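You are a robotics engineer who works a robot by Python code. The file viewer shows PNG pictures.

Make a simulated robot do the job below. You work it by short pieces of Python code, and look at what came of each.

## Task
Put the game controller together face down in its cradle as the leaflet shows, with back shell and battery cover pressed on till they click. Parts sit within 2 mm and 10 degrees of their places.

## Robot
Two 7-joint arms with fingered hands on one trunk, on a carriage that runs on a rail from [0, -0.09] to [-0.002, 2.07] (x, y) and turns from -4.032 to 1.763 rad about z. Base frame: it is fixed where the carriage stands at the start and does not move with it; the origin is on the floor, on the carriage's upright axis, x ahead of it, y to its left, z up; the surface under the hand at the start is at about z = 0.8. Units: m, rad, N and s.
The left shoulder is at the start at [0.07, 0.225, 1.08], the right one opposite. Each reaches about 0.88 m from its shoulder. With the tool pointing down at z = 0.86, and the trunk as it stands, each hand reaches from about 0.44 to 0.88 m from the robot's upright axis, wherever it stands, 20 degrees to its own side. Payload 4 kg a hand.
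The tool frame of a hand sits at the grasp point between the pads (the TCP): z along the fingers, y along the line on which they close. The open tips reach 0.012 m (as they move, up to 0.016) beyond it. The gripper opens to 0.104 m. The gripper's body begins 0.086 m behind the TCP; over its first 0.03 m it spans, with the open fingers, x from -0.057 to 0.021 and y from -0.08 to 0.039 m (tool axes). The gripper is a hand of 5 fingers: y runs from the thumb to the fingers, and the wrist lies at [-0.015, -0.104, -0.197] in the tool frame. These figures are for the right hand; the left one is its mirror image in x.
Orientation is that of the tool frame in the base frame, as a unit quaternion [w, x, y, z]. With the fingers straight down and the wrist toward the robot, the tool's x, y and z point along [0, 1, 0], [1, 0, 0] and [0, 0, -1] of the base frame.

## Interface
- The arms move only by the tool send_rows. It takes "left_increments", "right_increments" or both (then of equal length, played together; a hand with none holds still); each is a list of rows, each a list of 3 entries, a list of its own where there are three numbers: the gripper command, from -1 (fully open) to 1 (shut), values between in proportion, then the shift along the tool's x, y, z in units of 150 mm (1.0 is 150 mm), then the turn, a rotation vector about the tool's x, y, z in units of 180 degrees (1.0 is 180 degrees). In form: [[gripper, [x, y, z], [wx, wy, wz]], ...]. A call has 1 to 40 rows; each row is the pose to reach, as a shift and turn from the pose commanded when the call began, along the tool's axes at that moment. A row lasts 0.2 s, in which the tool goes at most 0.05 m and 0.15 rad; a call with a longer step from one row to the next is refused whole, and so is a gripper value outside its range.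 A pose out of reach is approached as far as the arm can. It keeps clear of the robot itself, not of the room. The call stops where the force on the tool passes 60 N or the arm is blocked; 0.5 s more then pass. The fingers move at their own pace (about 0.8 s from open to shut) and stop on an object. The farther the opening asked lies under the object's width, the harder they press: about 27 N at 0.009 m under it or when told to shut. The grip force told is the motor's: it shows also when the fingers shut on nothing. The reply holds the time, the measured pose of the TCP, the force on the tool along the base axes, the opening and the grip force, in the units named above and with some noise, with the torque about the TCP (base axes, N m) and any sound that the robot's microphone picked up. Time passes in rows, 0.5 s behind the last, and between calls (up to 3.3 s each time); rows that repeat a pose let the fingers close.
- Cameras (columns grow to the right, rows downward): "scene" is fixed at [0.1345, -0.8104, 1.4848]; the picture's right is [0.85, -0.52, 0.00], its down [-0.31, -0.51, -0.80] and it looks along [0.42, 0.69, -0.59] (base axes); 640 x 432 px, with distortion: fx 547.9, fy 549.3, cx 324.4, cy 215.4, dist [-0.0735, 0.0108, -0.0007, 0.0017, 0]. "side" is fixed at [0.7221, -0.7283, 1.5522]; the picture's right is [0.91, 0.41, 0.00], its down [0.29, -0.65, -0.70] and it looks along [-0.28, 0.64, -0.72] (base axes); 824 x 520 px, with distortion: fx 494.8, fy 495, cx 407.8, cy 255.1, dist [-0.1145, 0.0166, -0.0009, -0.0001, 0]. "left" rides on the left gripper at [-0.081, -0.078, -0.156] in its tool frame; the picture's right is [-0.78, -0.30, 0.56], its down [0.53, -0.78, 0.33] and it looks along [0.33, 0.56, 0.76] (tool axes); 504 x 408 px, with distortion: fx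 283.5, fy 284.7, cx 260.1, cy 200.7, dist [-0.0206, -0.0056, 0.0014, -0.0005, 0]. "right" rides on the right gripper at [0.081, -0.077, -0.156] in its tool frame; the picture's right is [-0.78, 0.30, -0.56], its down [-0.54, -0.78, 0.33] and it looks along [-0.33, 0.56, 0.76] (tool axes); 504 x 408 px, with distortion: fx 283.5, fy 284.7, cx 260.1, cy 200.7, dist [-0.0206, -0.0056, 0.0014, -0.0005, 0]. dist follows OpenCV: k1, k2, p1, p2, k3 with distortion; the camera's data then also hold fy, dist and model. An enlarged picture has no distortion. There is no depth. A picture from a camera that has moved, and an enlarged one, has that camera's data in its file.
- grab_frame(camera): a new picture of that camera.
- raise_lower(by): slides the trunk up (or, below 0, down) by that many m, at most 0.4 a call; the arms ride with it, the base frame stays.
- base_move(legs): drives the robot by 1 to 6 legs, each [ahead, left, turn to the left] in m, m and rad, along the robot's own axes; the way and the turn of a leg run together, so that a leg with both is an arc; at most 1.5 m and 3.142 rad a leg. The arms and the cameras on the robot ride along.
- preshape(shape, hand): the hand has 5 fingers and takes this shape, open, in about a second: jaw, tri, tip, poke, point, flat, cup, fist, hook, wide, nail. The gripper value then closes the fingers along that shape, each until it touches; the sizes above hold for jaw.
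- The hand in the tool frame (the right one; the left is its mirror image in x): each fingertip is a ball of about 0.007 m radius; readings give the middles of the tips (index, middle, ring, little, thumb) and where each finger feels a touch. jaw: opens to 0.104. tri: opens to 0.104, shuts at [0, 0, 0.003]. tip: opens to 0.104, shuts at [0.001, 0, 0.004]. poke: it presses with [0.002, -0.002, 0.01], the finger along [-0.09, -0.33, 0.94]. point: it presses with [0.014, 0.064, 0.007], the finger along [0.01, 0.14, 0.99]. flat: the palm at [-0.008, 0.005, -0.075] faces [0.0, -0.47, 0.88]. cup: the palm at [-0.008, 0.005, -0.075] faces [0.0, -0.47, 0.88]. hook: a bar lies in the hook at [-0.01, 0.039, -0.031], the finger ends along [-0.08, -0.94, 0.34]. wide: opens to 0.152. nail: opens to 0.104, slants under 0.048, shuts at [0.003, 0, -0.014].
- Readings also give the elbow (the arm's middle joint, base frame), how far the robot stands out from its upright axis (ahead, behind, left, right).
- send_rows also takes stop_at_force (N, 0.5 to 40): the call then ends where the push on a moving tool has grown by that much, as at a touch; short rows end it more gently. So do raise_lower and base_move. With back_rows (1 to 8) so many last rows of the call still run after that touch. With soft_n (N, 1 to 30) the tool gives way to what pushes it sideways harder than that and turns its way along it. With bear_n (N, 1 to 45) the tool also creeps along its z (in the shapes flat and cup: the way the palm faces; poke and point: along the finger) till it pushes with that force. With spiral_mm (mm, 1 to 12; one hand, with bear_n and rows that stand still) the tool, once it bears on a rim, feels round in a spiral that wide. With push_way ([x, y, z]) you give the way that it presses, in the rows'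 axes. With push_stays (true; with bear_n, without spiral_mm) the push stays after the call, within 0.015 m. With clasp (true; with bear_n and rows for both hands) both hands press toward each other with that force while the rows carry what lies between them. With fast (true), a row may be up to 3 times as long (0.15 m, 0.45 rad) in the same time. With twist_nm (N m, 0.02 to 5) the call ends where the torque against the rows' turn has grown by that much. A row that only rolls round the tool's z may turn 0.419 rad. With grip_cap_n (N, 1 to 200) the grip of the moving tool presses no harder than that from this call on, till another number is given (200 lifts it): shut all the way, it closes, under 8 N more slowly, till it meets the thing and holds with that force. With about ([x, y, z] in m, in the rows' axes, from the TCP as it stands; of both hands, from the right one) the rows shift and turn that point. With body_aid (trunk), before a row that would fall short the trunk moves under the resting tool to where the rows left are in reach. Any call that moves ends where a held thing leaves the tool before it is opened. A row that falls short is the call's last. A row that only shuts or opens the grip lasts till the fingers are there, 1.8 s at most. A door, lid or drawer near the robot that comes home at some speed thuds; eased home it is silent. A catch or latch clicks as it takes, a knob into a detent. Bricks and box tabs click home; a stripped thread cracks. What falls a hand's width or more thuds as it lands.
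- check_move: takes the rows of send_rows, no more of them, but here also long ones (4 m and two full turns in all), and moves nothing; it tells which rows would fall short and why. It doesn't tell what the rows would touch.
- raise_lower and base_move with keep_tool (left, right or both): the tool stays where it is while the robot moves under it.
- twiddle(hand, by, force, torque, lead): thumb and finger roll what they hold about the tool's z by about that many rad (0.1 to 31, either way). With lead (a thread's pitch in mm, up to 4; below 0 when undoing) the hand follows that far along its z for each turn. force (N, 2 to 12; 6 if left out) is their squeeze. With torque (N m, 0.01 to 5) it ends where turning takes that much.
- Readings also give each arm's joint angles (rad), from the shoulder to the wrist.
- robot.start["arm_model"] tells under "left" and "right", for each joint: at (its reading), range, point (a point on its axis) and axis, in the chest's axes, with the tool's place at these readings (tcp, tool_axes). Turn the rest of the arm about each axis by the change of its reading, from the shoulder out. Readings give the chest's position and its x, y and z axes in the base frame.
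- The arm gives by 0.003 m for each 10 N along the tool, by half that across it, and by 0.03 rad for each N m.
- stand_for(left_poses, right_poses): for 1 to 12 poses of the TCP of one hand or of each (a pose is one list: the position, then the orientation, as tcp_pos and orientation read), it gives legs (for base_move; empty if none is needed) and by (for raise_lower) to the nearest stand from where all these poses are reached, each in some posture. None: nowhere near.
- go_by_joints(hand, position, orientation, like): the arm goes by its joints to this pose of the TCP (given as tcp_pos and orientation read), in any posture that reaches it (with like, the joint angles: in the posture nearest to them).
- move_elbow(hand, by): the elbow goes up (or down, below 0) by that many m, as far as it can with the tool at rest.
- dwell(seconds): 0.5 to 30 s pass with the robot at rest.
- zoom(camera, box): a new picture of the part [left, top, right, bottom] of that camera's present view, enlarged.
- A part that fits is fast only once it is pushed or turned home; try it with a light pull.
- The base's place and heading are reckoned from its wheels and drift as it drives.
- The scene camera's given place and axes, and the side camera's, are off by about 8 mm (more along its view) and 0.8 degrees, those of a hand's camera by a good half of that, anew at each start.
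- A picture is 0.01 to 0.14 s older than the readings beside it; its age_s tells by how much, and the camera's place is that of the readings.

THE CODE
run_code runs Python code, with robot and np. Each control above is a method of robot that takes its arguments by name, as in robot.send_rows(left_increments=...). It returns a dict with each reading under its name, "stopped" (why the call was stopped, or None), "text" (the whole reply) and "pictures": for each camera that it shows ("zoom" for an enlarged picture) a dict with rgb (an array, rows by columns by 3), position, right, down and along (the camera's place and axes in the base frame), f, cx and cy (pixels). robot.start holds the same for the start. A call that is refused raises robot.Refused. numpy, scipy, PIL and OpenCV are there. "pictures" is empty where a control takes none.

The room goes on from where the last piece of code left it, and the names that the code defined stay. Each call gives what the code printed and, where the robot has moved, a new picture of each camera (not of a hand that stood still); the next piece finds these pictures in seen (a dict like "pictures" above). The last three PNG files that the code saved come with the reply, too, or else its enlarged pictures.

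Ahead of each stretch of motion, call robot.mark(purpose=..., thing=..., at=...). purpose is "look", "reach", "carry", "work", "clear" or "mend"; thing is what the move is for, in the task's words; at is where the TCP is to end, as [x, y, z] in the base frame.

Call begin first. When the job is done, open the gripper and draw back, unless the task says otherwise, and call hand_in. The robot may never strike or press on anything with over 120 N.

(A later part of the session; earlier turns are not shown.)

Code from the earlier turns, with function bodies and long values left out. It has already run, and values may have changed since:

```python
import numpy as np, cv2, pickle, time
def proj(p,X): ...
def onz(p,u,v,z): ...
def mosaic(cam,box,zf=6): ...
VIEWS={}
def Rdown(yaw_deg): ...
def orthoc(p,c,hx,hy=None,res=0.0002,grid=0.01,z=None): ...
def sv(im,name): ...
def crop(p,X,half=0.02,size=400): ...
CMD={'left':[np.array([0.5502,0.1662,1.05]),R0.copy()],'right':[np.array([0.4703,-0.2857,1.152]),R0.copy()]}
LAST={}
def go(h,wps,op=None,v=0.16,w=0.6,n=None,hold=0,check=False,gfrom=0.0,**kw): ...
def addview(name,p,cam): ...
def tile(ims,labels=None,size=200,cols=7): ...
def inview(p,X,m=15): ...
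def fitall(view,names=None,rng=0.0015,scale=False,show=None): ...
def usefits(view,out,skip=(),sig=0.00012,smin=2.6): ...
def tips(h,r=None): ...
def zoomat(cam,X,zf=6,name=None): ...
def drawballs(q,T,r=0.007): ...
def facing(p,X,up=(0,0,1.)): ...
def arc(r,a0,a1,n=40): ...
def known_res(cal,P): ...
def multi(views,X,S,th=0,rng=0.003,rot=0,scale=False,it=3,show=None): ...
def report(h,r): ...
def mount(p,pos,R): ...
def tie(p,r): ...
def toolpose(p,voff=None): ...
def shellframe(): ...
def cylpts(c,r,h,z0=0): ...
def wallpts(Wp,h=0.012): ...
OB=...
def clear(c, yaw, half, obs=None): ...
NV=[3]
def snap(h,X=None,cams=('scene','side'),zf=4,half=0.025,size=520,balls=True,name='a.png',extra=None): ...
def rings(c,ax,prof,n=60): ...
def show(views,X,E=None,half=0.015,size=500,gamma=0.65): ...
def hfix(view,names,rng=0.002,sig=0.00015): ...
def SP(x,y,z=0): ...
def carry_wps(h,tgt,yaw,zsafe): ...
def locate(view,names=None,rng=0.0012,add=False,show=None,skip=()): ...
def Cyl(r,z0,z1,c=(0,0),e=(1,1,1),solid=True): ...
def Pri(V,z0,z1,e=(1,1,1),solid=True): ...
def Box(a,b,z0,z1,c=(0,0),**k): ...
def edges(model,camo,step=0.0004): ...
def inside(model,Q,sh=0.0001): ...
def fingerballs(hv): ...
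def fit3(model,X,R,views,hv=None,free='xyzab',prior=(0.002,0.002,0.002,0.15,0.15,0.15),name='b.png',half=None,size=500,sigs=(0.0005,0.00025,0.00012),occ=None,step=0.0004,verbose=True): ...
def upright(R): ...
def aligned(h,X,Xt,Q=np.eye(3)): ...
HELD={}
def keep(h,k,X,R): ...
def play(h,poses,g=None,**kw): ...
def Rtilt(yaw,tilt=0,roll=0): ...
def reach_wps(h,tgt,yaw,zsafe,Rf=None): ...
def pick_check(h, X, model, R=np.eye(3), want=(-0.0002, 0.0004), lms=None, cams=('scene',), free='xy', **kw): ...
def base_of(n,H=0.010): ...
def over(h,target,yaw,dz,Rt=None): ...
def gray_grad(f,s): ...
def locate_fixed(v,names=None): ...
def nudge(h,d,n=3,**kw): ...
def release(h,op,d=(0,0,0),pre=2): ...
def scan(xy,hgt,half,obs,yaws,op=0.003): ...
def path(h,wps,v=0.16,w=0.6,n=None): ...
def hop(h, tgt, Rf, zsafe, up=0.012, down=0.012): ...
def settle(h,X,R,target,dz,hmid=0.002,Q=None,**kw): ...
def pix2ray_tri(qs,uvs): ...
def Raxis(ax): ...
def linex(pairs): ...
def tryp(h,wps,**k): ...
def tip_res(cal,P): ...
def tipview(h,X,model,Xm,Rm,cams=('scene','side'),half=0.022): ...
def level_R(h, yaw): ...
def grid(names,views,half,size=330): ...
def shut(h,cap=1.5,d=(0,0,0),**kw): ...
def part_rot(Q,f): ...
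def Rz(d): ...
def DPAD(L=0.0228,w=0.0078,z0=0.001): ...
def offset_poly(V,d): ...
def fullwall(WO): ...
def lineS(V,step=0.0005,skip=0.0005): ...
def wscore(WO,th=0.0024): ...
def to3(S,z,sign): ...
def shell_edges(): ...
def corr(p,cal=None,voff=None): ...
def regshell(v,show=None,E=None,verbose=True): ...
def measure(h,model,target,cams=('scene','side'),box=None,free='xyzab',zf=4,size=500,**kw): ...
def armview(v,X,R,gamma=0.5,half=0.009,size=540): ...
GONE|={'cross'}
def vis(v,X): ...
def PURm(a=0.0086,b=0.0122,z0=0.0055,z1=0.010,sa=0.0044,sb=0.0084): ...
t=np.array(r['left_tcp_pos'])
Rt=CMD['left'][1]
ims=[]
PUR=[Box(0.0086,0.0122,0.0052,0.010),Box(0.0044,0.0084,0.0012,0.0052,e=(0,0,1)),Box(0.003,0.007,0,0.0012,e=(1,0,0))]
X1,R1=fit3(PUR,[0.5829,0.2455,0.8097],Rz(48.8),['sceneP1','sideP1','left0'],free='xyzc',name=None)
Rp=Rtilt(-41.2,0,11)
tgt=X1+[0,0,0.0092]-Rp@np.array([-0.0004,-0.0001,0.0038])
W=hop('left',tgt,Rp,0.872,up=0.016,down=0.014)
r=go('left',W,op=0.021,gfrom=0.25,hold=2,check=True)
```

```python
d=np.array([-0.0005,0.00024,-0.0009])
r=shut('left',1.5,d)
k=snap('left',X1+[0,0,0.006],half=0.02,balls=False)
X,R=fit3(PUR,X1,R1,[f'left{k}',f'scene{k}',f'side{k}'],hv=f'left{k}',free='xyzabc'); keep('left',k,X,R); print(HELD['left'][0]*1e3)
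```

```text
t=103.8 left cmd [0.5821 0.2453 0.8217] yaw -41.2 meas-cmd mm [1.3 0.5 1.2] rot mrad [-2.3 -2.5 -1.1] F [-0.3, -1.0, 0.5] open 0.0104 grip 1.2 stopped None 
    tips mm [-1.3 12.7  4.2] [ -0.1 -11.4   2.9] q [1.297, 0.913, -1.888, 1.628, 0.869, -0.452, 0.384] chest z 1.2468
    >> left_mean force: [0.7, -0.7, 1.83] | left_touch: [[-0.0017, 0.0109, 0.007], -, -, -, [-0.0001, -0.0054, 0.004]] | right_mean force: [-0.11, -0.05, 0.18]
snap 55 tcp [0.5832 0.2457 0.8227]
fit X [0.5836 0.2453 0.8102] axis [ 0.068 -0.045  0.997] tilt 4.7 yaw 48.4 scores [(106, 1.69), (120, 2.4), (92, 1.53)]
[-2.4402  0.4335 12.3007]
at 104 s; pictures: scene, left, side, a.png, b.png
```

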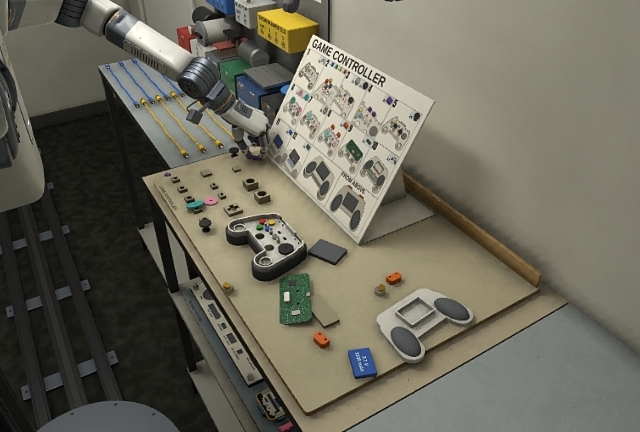

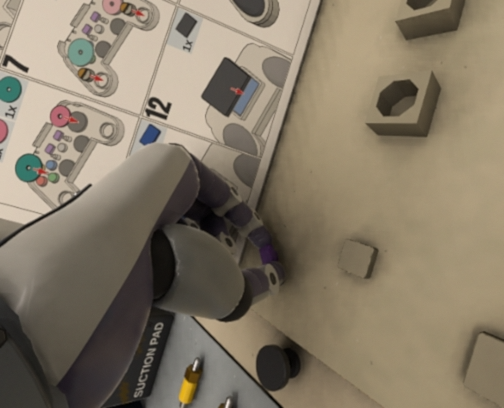

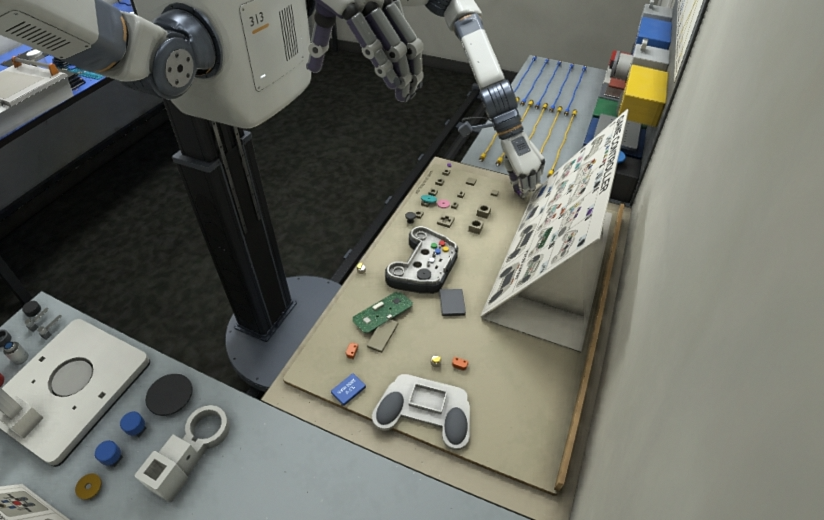

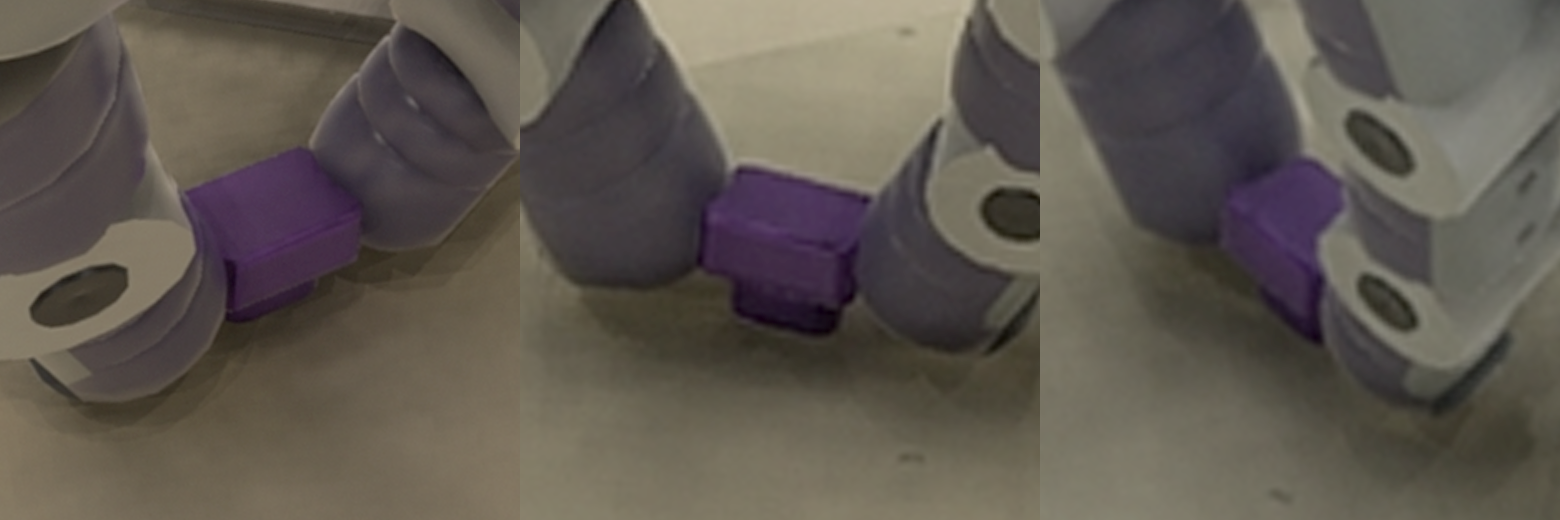

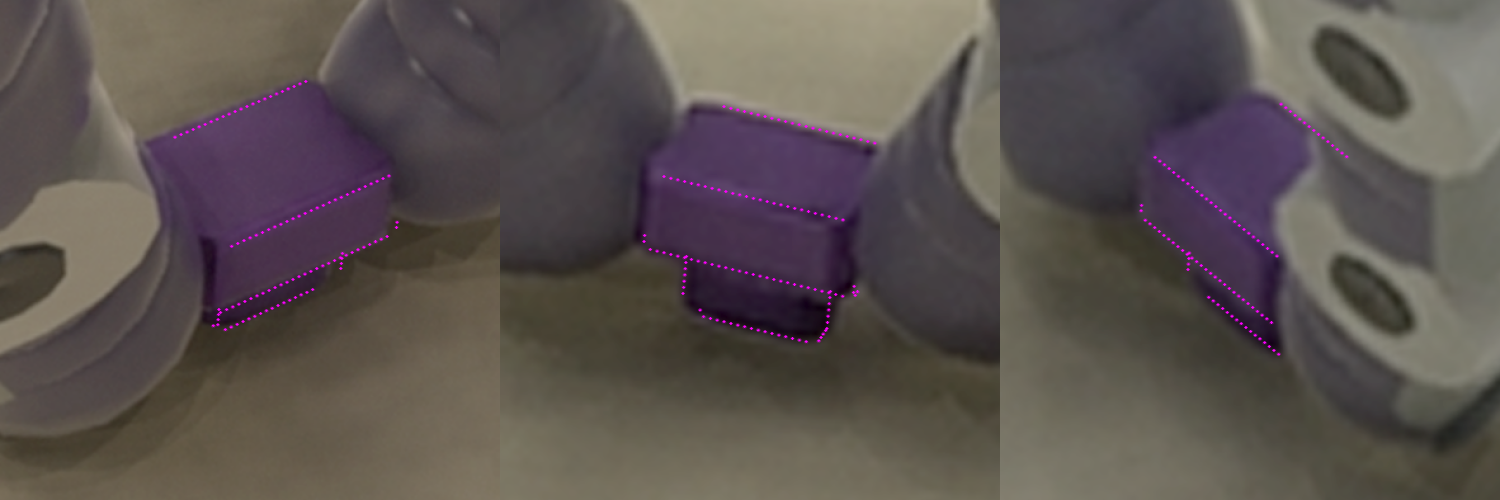

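```python
scan((0.014,0.011),0.009,0.0118,OB,[-90]); 
OB2=dict(OB,p1=np.array([[0.014+x,0.011+y,0.005] for x in np.linspace(-0.0043,0.0043,9) for y in np.linspace(-0.0061,0.0061,13)]))
for hg in (0.009,0.010,0.011): scan((0.014,-0.011),hg,0.0118,OB2,[-90],op=0.002)
Rt=HELD['left'][1].T
T1=SP(14,11,0)
tgt=over('left',T1,0,0.006,Rt); print(tgt,Rt)
robot.mark(purpose='carry',thing='first purple button',at=(tgt-[0,0,0.005]).tolist())
r=go('left',hop('left',tgt,Rt,0.872,up=0.014,down=0.012),hold=2,check=True,grip_cap_n=2.5)
if r: X,R=measure('left',PUR,T1,free='xyzabc')
```

```text
-90 2.6 thb-blue | open 1.6 thb-blue
   -90 -1.5 thb-p1 | open -2.7 thb-p1
   -90 -0.7 thb-p1 | open -1.8 thb-p1
   -90 0.1 thb-p1 | open -0.8 thb-p1
[ 0.4938 -0.0513  0.8462] [[ 0.9791  0.0053  0.2033]
 [ 0.0227 -0.9963 -0.0832]
 [ 0.2021  0.086  -0.9756]]
t=107.7 left cmd [ 0.4938 -0.0513  0.8462] yaw -89.7 meas-cmd mm [-0.7  0.6  1. ] rot mrad [-0.8  0.  -0.2] F [-0.2, -0.2, 0.0] open 0.0096 grip 2.4 stopped None 
    tips mm [-1.3 12.7  4.2] [ -0.1 -11.4   2.9] q [1.412, 0.387, -2.033, 1.642, 1.325, -0.312, -0.25] chest z 1.2518
    >> left_mean force: [-0.06, -0.3, 0.04] | left_touch: [[-0.0005, 0.007, 0.0041], -, -, -, [-0.0006, -0.0059, 0.0033]] | right_mean force: [0.1, -0.44, -0.22]
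left56 edges 975 / 1181 med err 0.08 x [ 0.04  0.58  1.27  0.4  -0.96  0.05] tcp [ 0.4935 -0.0517  0.8472]
scene56 edges 932 / 1145 med err 0.10 x [ 0.05  0.09 -0.69] 
side56 edges 798 / 1023 med err 0.11 x [ 0.12  0.03 -1.69] 
fit X [ 0.4933 -0.0524  0.8347] axis [ 0.047 -0.026  0.999] tilt 3.1 yaw -2.1 scores [(107, 1.75), (55, 2.15), (58, 1.78)]
view 56 part - target mm [-0.59  0.42  6.98] in tool [-2.73 -0.41 12.14] tcp-cmd [-0.28 -0.43  0.95]
at 108 s; pictures: scene, left, side, b.png
```

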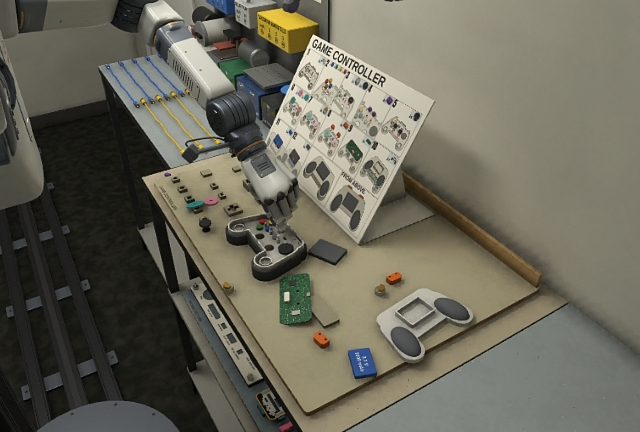

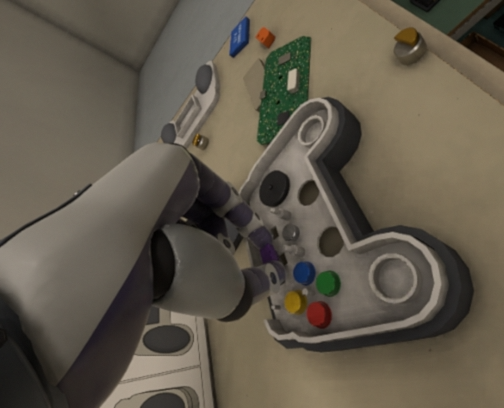

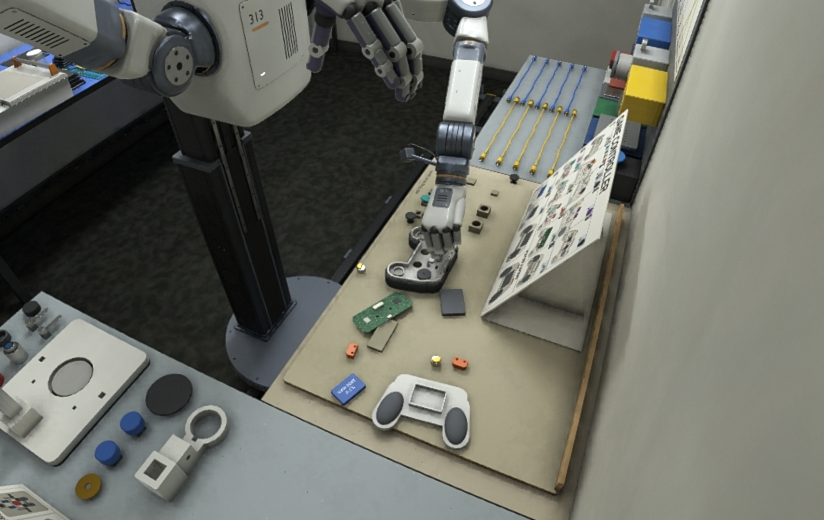

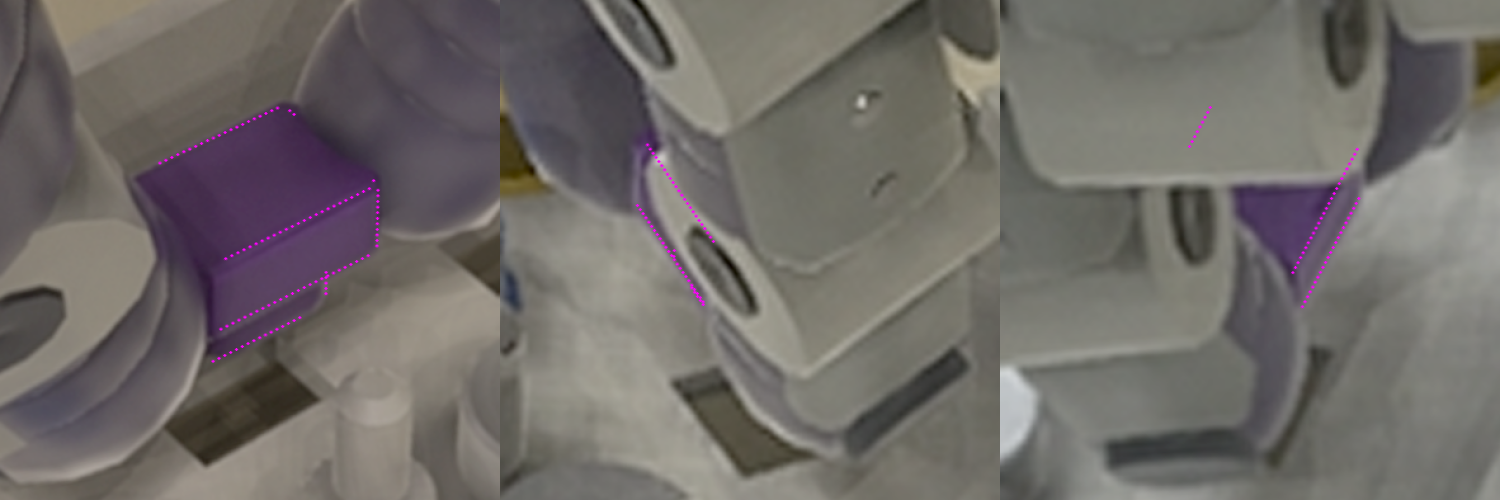

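```python
r=settle('left',X,R,T1,0.0006,Q=part_rot(R.T,0.5))
X,R=measure('left',PUR,T1,free='xyzabc',prior=(0.001,0.001,0.0006,0.04,0.04,0.04))
```

```text
t=108.8 left cmd [ 0.4941 -0.0515  0.8398] yaw -88.8 meas-cmd mm [0.4 2.1 2.6] rot mrad [-2.8 -3.4  5.1] F [0.2, 0.4, 2.8] open 0.0096 grip 2.6 stopped None 
    tips mm [-1.3 12.7  4.2] [ -0.1 -11.4   2.9] q [1.361, 0.41, -1.991, 1.655, 1.162, -0.321, -0.141] chest z 1.2518
    >> left_touch: [[-0.0003, 0.007, 0.003], -, -, -, [-0.0031, -0.0095, 0.0082]]
left57 edges 935 / 1145 med err 0.08 x [-0.15  0.37  1.58 -0.47 -1.47 -0.06] tcp [ 0.4938 -0.0512  0.8422]
scene57 edges 883 / 1113 med err 0.10 x [ 0.02  0.04 -0.71] 
side57 edges 759 / 987 med err 0.11 x [ 0.12 -0.   -1.74] 
fit X [ 0.4946 -0.0524  0.8298] axis [-0.011 -0.03   1.   ] tilt 1.8 yaw -2.4 scores [(103, 1.51), (45, 2.54), (62, 1.55)]
view 57 part - target mm [0.66 0.34 2.  ] in tool [-2.16  0.   12.4 ] tcp-cmd [-0.24  0.35  2.43]
at 109 s; pictures: scene, left, side, b.png
```

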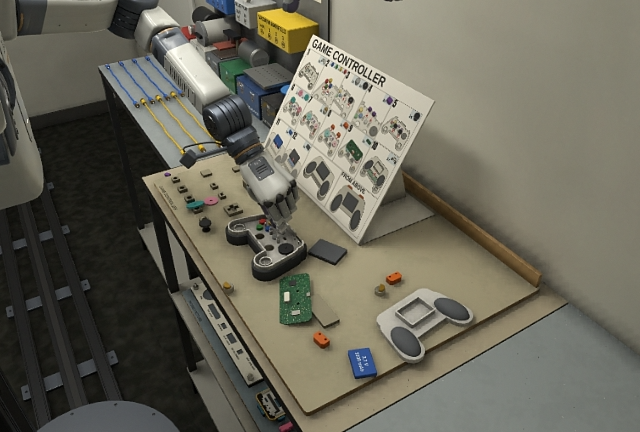

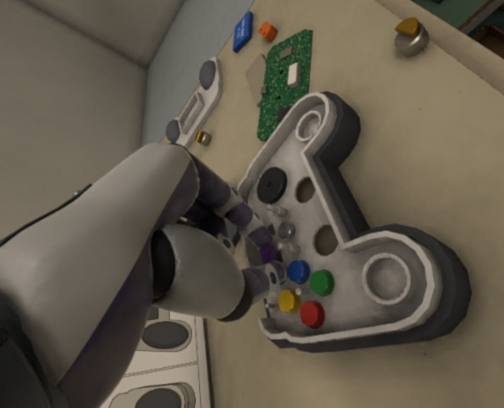

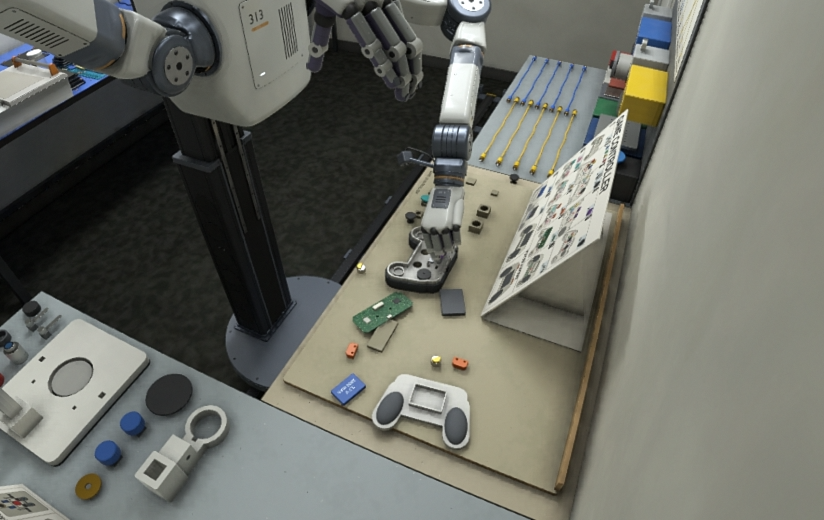

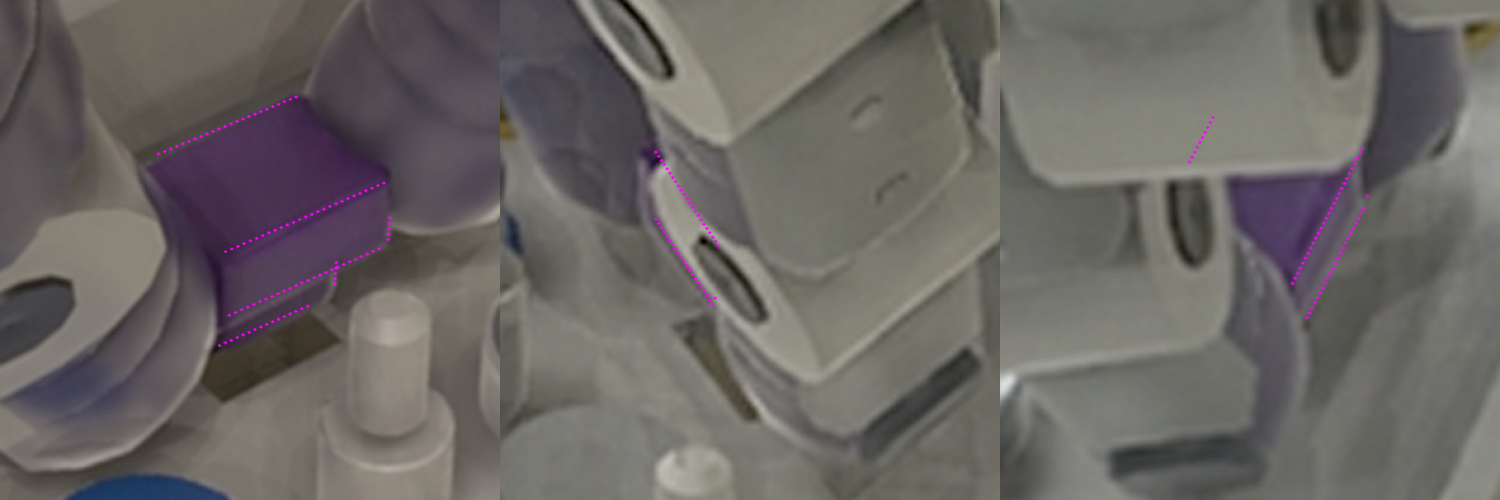

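```python
t,Rt=toolpose(VIEWS['left57'])
t6,Rt6=toolpose(VIEWS['left56'])
X6,R6=fit3(PUR,T1+np.array([-0.59,0.42,6.98])*1e-3,Rz(-2.1),['left56','scene56','side56'],hv='left56',free='xyzabc',name=None)
Xa=t+Rt@(Rt6.T@(X6-t6)); Ra=Rt@Rt6.T@R6; print((Xa-T1)*1e3)
Xb,Rb=fit3(PUR,Xa,Ra,['left57','side57'],hv='left57',free='xyzabc',prior=(0.0006,0.0006,0.0006,0.04,0.04,0.04),sigs=(0.0002,0.00012),name='b.png',size=700); print((Xb-T1)*1e3)
E=np.array([T1+[x,y,0] for x in (-0.0028,0.0028) for y in np.linspace(-0.0048,0.0048,15)]+[T1+[x,y,0] for y in (-0.0048,0.0048) for x in np.linspace(-0.0028,0.0028,9)])
sv(show(['left57','scene57'],T1+[0,0,0.003],E,half=0.012,size=700),'a.png')
```

```text
fit X [ 0.4933 -0.0522  0.8347] axis [ 0.048 -0.044  0.998] tilt 3.7 yaw -1.3 scores [(106, 1.73), (52, 2.18), (60, 1.76)]
[0.0423 0.9326 2.0288]
fit X [ 0.4938 -0.0521  0.83  ] axis [ 0.043 -0.007  0.999] tilt 2.5 yaw -0.3 scores [(106, 1.7), (59, 1.55)]
[-0.0987  0.6717  2.2117]
at 109 s; pictures: b.png, a.png
```

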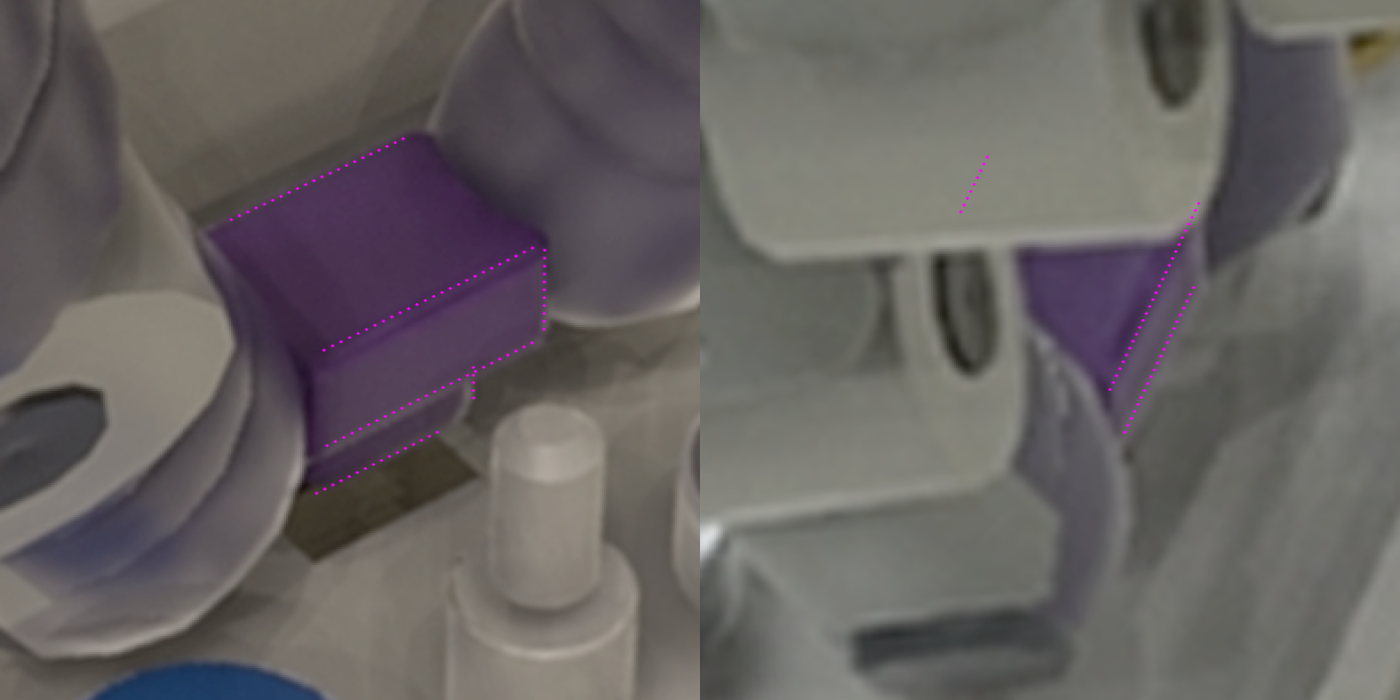

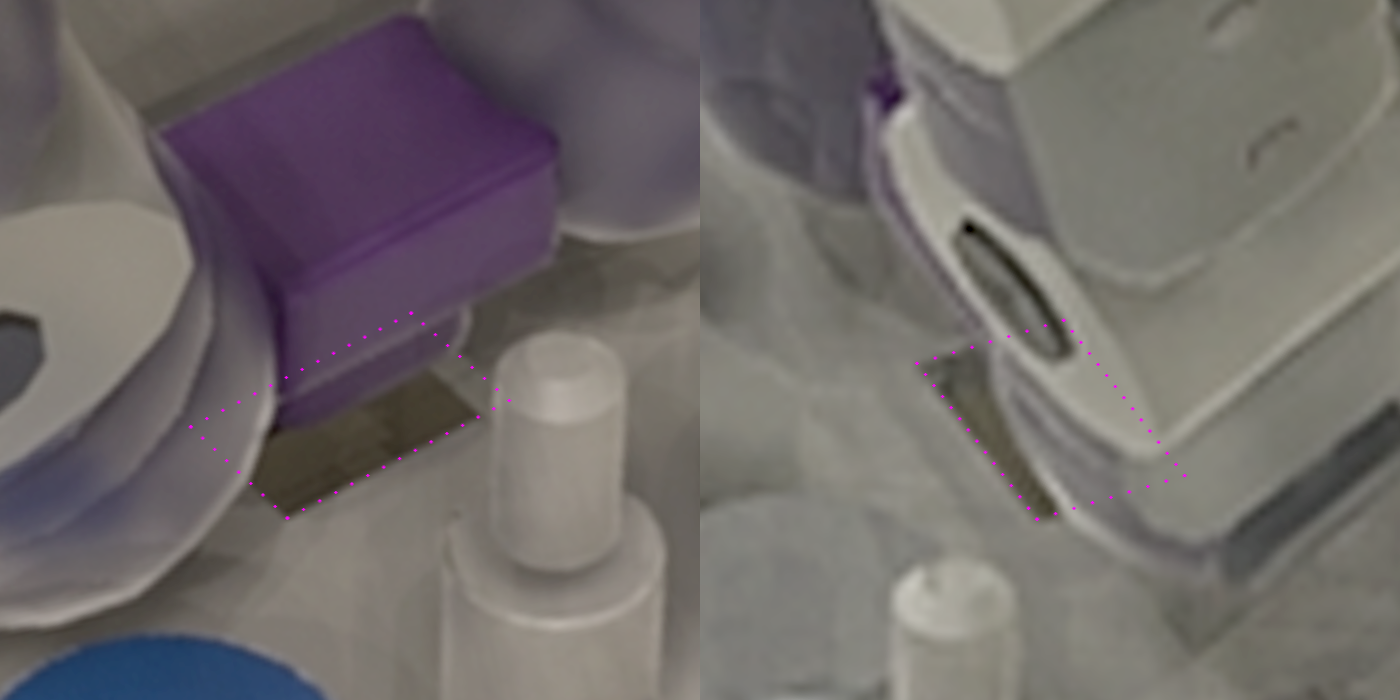

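```python
keep('left',57,Xb,Rb)
r=nudge('left',(0,-0.2,1.0),2)
X,R=measure('left',PUR,T1,cams=('side',),free='xyzabc',prior=(0.0005,0.0005,0.0005,0.03,0.03,0.03),sigs=(0.0002,0.00012),size=700)
```

```text
t=109.6 left cmd [ 0.4941 -0.0517  0.8408] yaw -88.8 meas-cmd mm [-1.6 -0.2  0.8] rot mrad [-2.7  0.4  3. ] F [0.1, 0.1, 0.9] open 0.0096 grip 2.3 stopped None 
    tips mm [-1.3 12.7  4.2] [ -0.1 -11.4   2.9] q [1.361, 0.408, -1.99, 1.658, 1.159, -0.325, -0.138] chest z 1.2517
    >> left_touch: [[-0.0015, 0.0066, 0.0038], -, -, -, [-0.0006, -0.0069, 0.0051]]
left58 edges 927 / 1149 med err 0.08 x [1.49 0.13 2.05 0.72 0.04 0.24] tcp [ 0.4933 -0.0517  0.8422]
side58 edges 769 / 1007 med err 0.12 x [ 0.08  0.14 -1.99] 
fit X [ 0.4934 -0.0528  0.8299] axis [ 0.038 -0.007  0.999] tilt 2.2 yaw -0.3 scores [(103, 1.76), (61, 1.51)]
view 58 part - target mm [-0.54 -0.01  2.18] in tool [-2.71 -0.21 11.98] tcp-cmd [-0.8  -0.04  1.35]
at 110 s; pictures: scene, side, b.png
```

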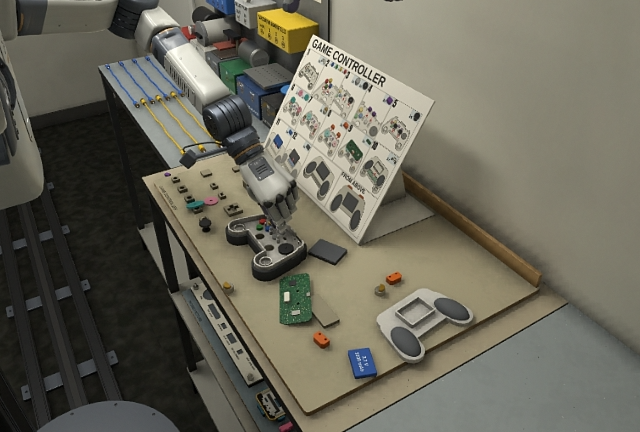

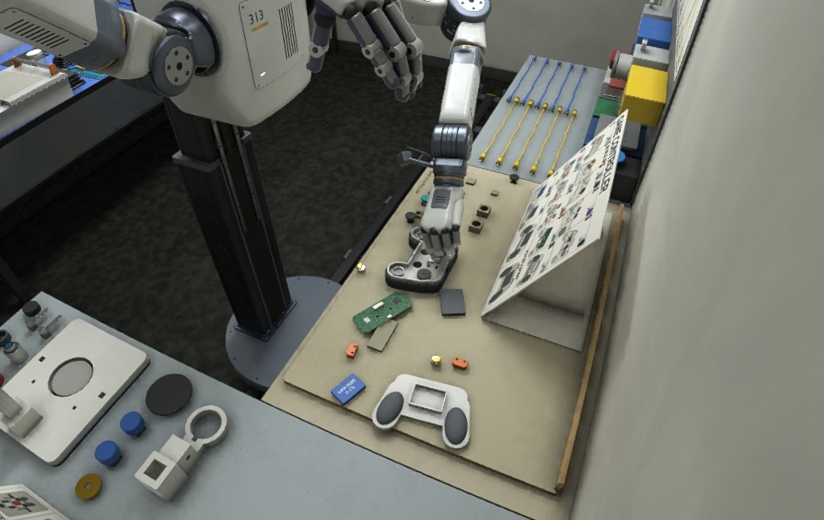

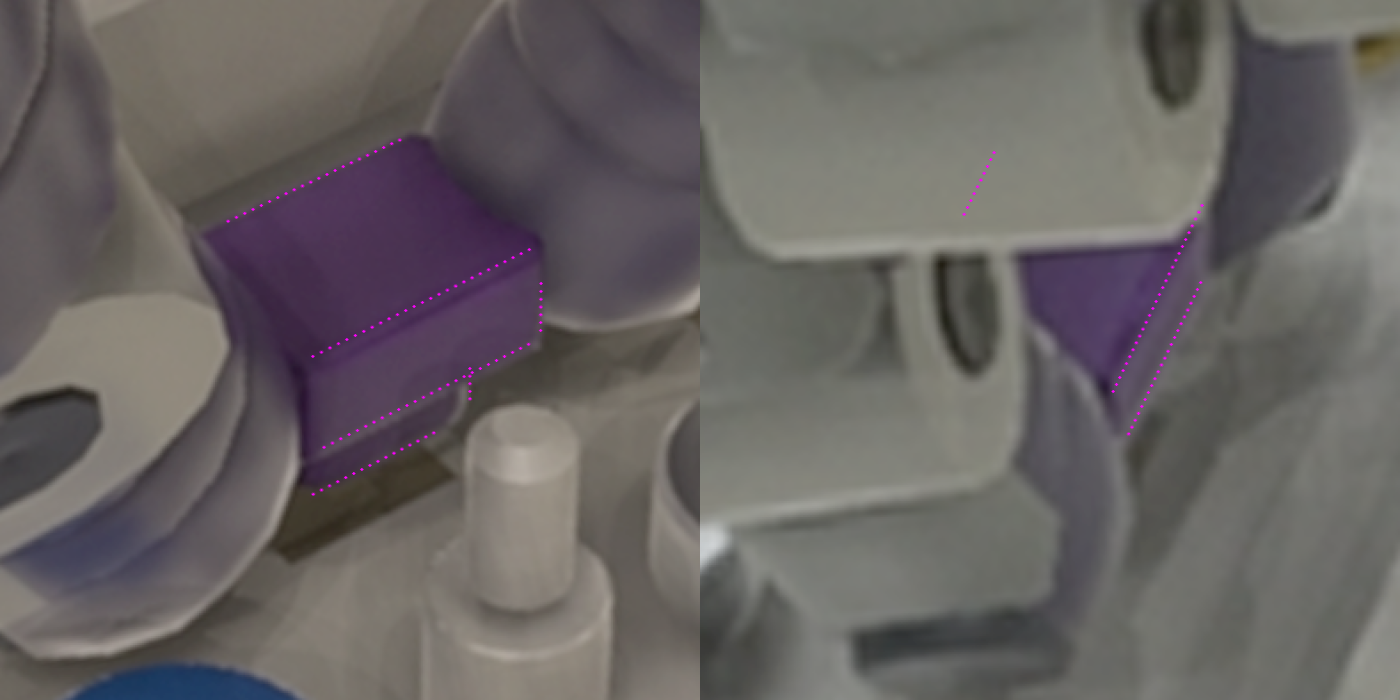

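```python
r=release('left',0.0165,(0.45,0,0.1))
k=NV[0]; NV[0]+=1; hv=f'left{k}'
p=addview(hv,mosaic('left',[170,60,470,408],4),'left'); tie(p,r); regshell(hv)
zoomat('side',T1,6,f'side{k}'); zoomat('scene',T1,6,f'scene{k}')
Xs,Rs=fit3(PUR[:1],T1-[0,0,0.0052],np.eye(3),[hv],hv=hv,free='xyc',name=None); print((Xs-T1)*1e3)
P,_=edges(PUR[:1],np.array([1.,0,0]),0.0008)
sv(show([hv,f'scene{k}',f'side{k}'],T1+[0,0,0.003],Xs+P@Rs.T,half=0.016),'a.png')
```

```text
t=111.1 left cmd [ 0.4945 -0.0517  0.8409] yaw -88.8 meas-cmd mm [-0.6  0.1  0.2] rot mrad [-6.6 -1.6  2.6] F [-0.6, -0.4, -0.3] open 0.0161 grip 0.0 stopped None 
    tips mm [-1.3 16.4  4.2] [ -0.1 -15.5   2.9] q [1.361, 0.407, -1.991, 1.655, 1.164, -0.323, -0.141] chest z 1.2518
    >> left_mean force: [-0.12, 0.15, 0.62] | left_touch: [-, -, -, -, [-0.0039, -0.0183, 0.0127]] | right_mean force: [0.04, 0.0, -0.22]
left59 edges 917 / 1136 med err 0.08 x [ 0.16 -1.05  2.56  0.27 -0.53  1.06] tcp [ 0.4941 -0.0522  0.8424]
fit X [ 0.494  -0.0529  0.8226] axis [0. 0. 1.] tilt 0.0 yaw -2.2 scores [(141, 1.74)]
[ 0.1078 -0.1811 -5.2   ]
at 111 s; pictures: scene, left, side, a.png
```

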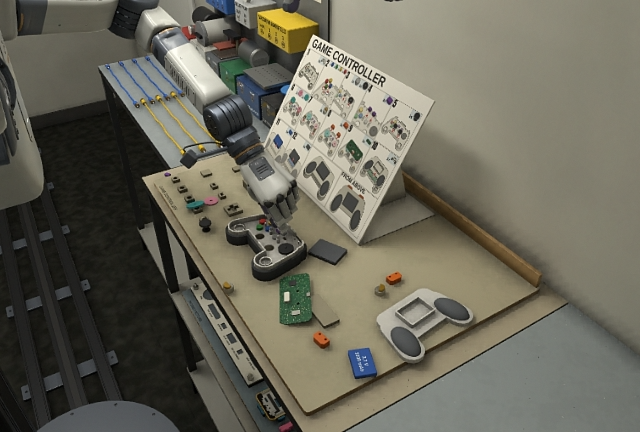

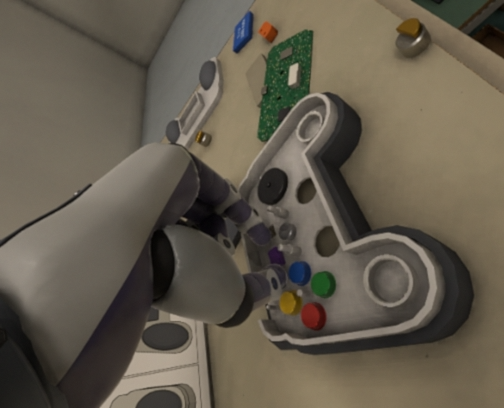

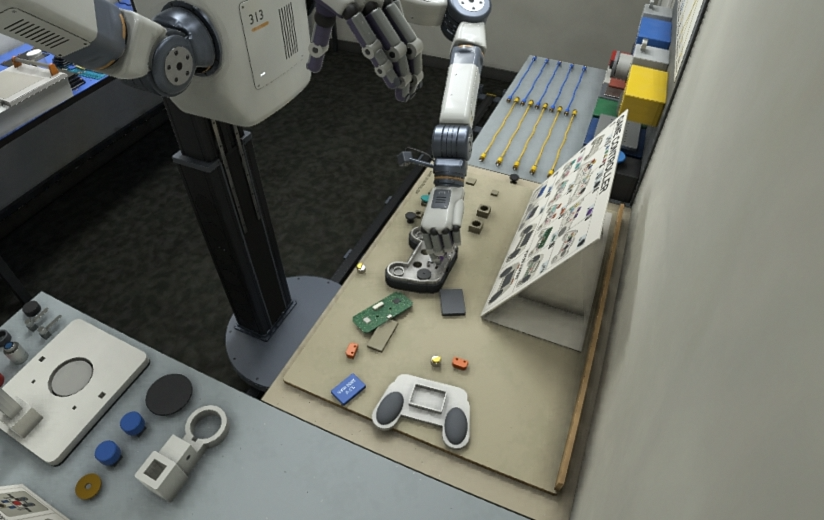

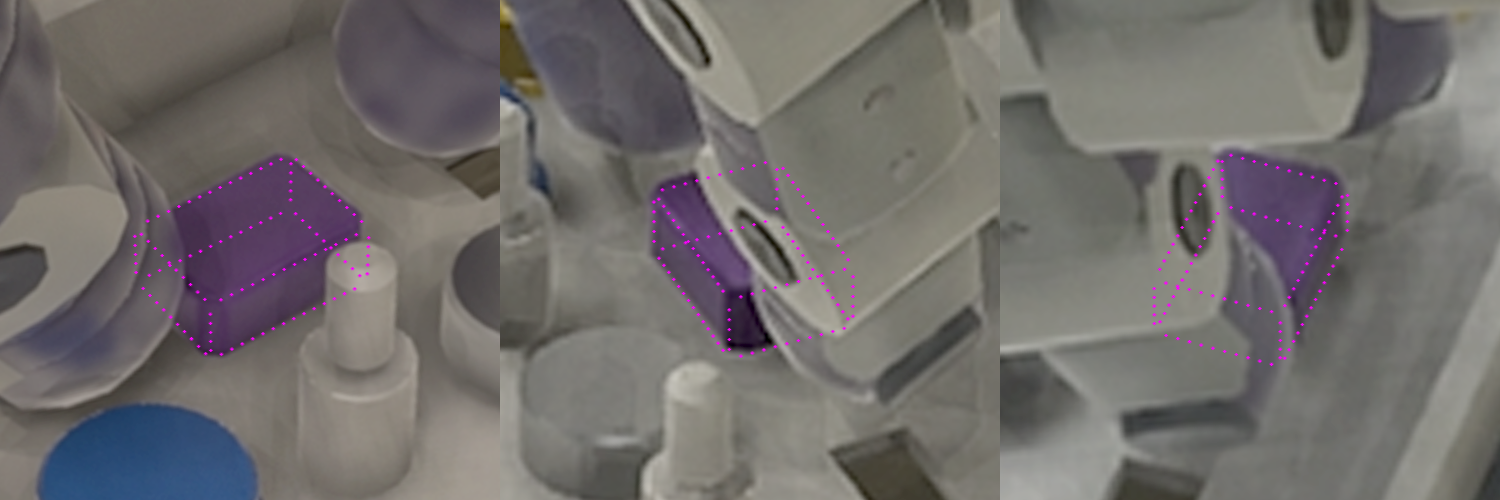

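```python
GONE|={'sl1'}; OB['p1']=OB2['p1']
for c in ['scene','side']: zoomat(c,[0.3826,0.297,0.805],6,f'{c}P2')
X2,R2=fit3(PUR[:1],[0.3826,0.297,0.7995],Rz(32),['sceneP2','sideP2'],free='xyzc',name=None)
ims=[orthoc(VIEWS[v],[0.3826,0.292,0.8096],0.035,res=0.0001,grid=0.005) for v in ['sceneP2','sideP2']]
sv(np.hstack(ims),'a.png')
```

```text
fit X [0.3826 0.2969 0.7992] axis [0. 0. 1.] tilt 0.0 yaw 34.0 scores [(180, 2.55), (182, 0.63)]
at 111 s; pictures: a.png
```

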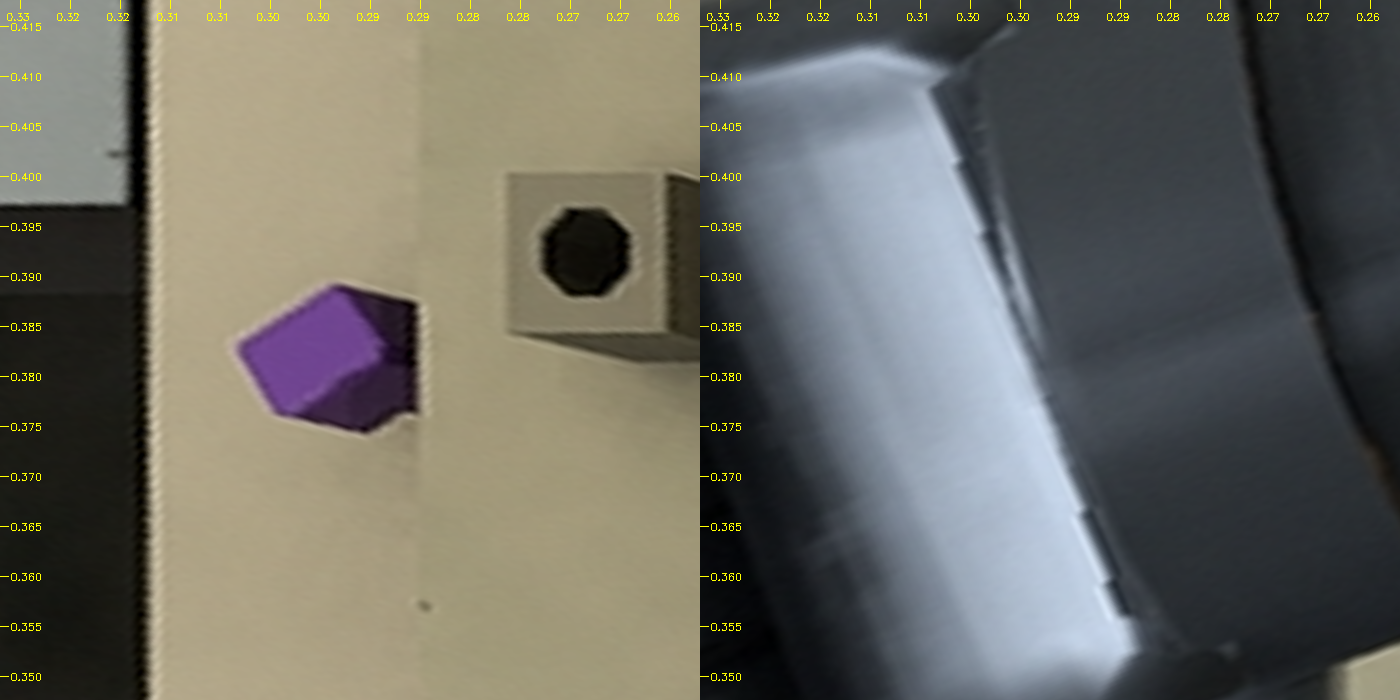

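```python
X2=np.array([0.3826,0.2969,0.7993]); R2=Rz(32.5)
Rp=Rdown(20)
tgt=X2+[0,0,0.0129+0.007]-Rp@np.array([-0.0004-0.002,-0.0001,0])
print(tgt)
robot.mark(purpose='reach',thing='second purple button',at=(tgt-[0,0,0.007]).tolist())
W=hop('left',tgt,Rp,0.872,up=0.016,down=0.014)
r=go('left',W,op=0.0128,gfrom=0.3,hold=2,check=True)
if r: d=pick_check('left',X2,PUR,R2,want=(-0.0024,-0.0001),cams=('scene','side'),half=0.025,free='xyc')
```

```text
[0.3819 0.2992 0.8192]
t=116.5 left cmd [0.3819 0.2992 0.8192] yaw 20.0 meas-cmd mm [-0.1  0.6  0.1] rot mrad [ 1.6 -1.1 -0.9] F [0.1, 0.4, -0.3] open 0.0157 grip 0.1 stopped None 
    tips mm [-1.1 13.4  4.2] [ -0.1 -15.5   2.9] q [0.63, 1.243, -1.463, 2.262, 0.113, -1.23, 1.758] chest z 1.2515
    >> left_mean force: [0.1, 0.08, -0.26] | right_mean force: [0.39, -0.13, -0.02]
fit X [0.3833 0.2961 0.7993] axis [0. 0. 1.] tilt 0.0 yaw 33.3 scores [(177, 2.05)]
view 60 part in tool mm [-4.34  0.21 19.99] seen-known [ 0.68 -0.8   0.  ] tcp [0.3816 0.3001 0.8193] shift mm [ 0.95 -1.71  0.  ]
at 117 s; pictures: scene, left, side, a.png
```

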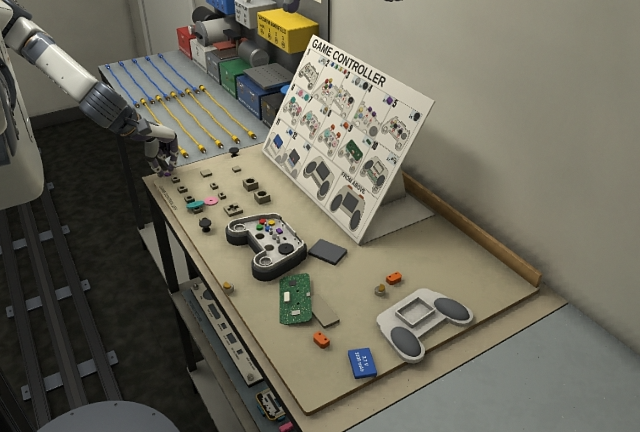

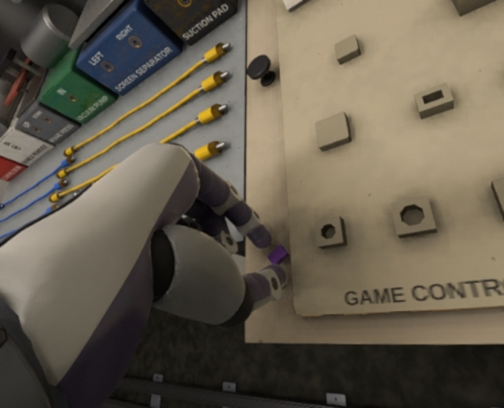

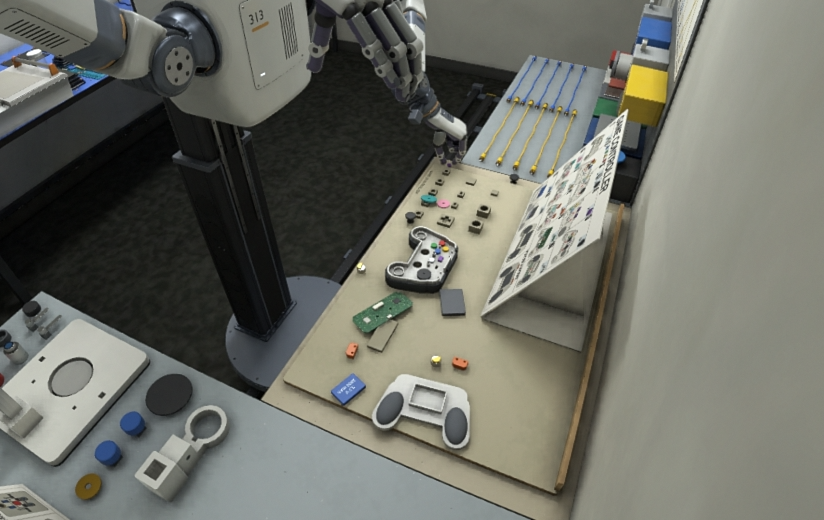

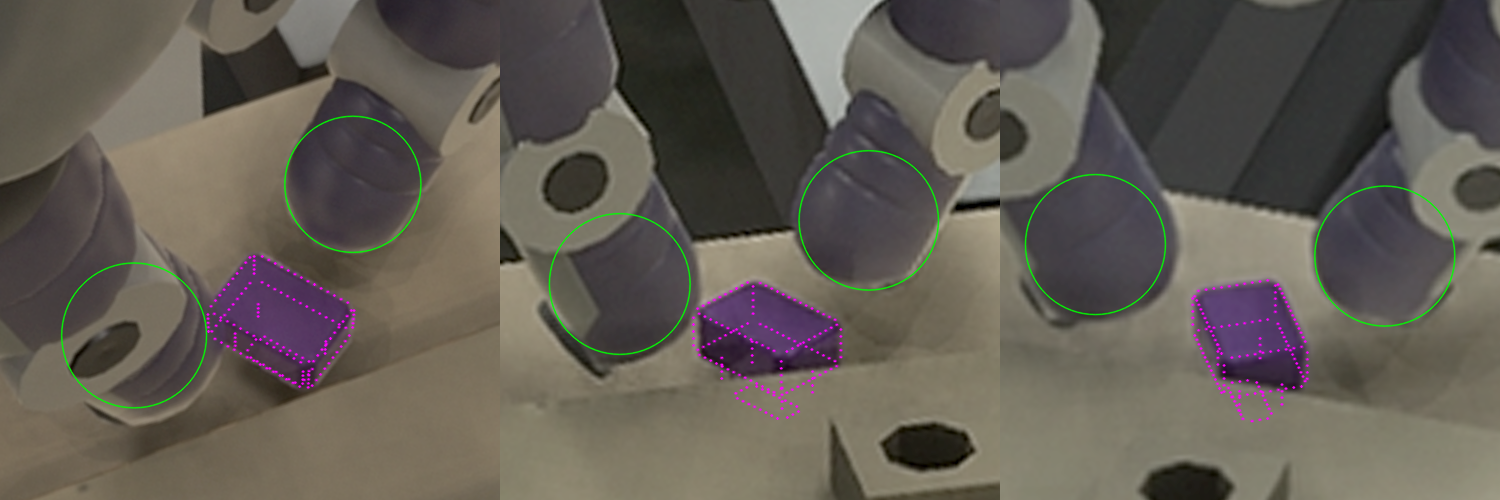

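```python
p=addview('left60m',mosaic('left',[220,20,504,330],4),'left'); tie(p,LAST['r']); locate('left60m',['h1','h2','h3','r2','oct1','r1'])
Xh,Rh=fit3(PUR,X2,R2,['left60m'],hv='left60m',free='xyc',name=None)
p0,Rc=CMD['left']; q=p0+np.array([0.0008,-0.0014,-0.0070])
r=go('left',[(p0+[0.0007,-0.0012,-0.003],Rc,0.3),(q,Rc,0.35)],v=0.02,hold=1)
d=pick_check('left',X2,PUR,R2,want=(-0.0024,-0.0001),cams=('scene','side'),half=0.022,free='xyc')
```

```text
left60m landmarks {'h2': 0.23, 'r2': 0.05} voff [-0.11 -0.09 -0.33 -0.42  0.49  0.36] tcp [0.3812 0.3006 0.8197]
fit X [0.3832 0.2963 0.7993] axis [0. 0. 1.] tilt 0.0 yaw 33.2 scores [(182, 2.29)]
t=117.9 left cmd [0.3827 0.2978 0.8122] yaw 20.0 meas-cmd mm [-0.5  0.9  2. ] rot mrad [ 1.6 -1.1 -0.9] F [0.3, 1.0, 0.4] open 0.0132 grip 0.0 stopped None 
    tips mm [-1.1 13.4  4.2] [  0.  -13.9   3.3] q [0.621, 1.227, -1.464, 2.246, 0.101, -1.23, 1.763] chest z 1.2515
    >> left_touch: [-, -, -, -, [-0.006, -0.0171, 0.0032]]
fit X [0.3836 0.2967 0.7993] axis [0. 0. 1.] tilt 0.0 yaw 31.3 scores [(167, 2.13)]
view 61 part in tool mm [-2.26  0.63 14.69] seen-known [ 0.97 -0.21  0.  ] tcp [0.3822 0.2986 0.814 ] shift mm [0.65 0.39 0.  ]
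at 118 s; pictures: scene, left, side, a.png
```

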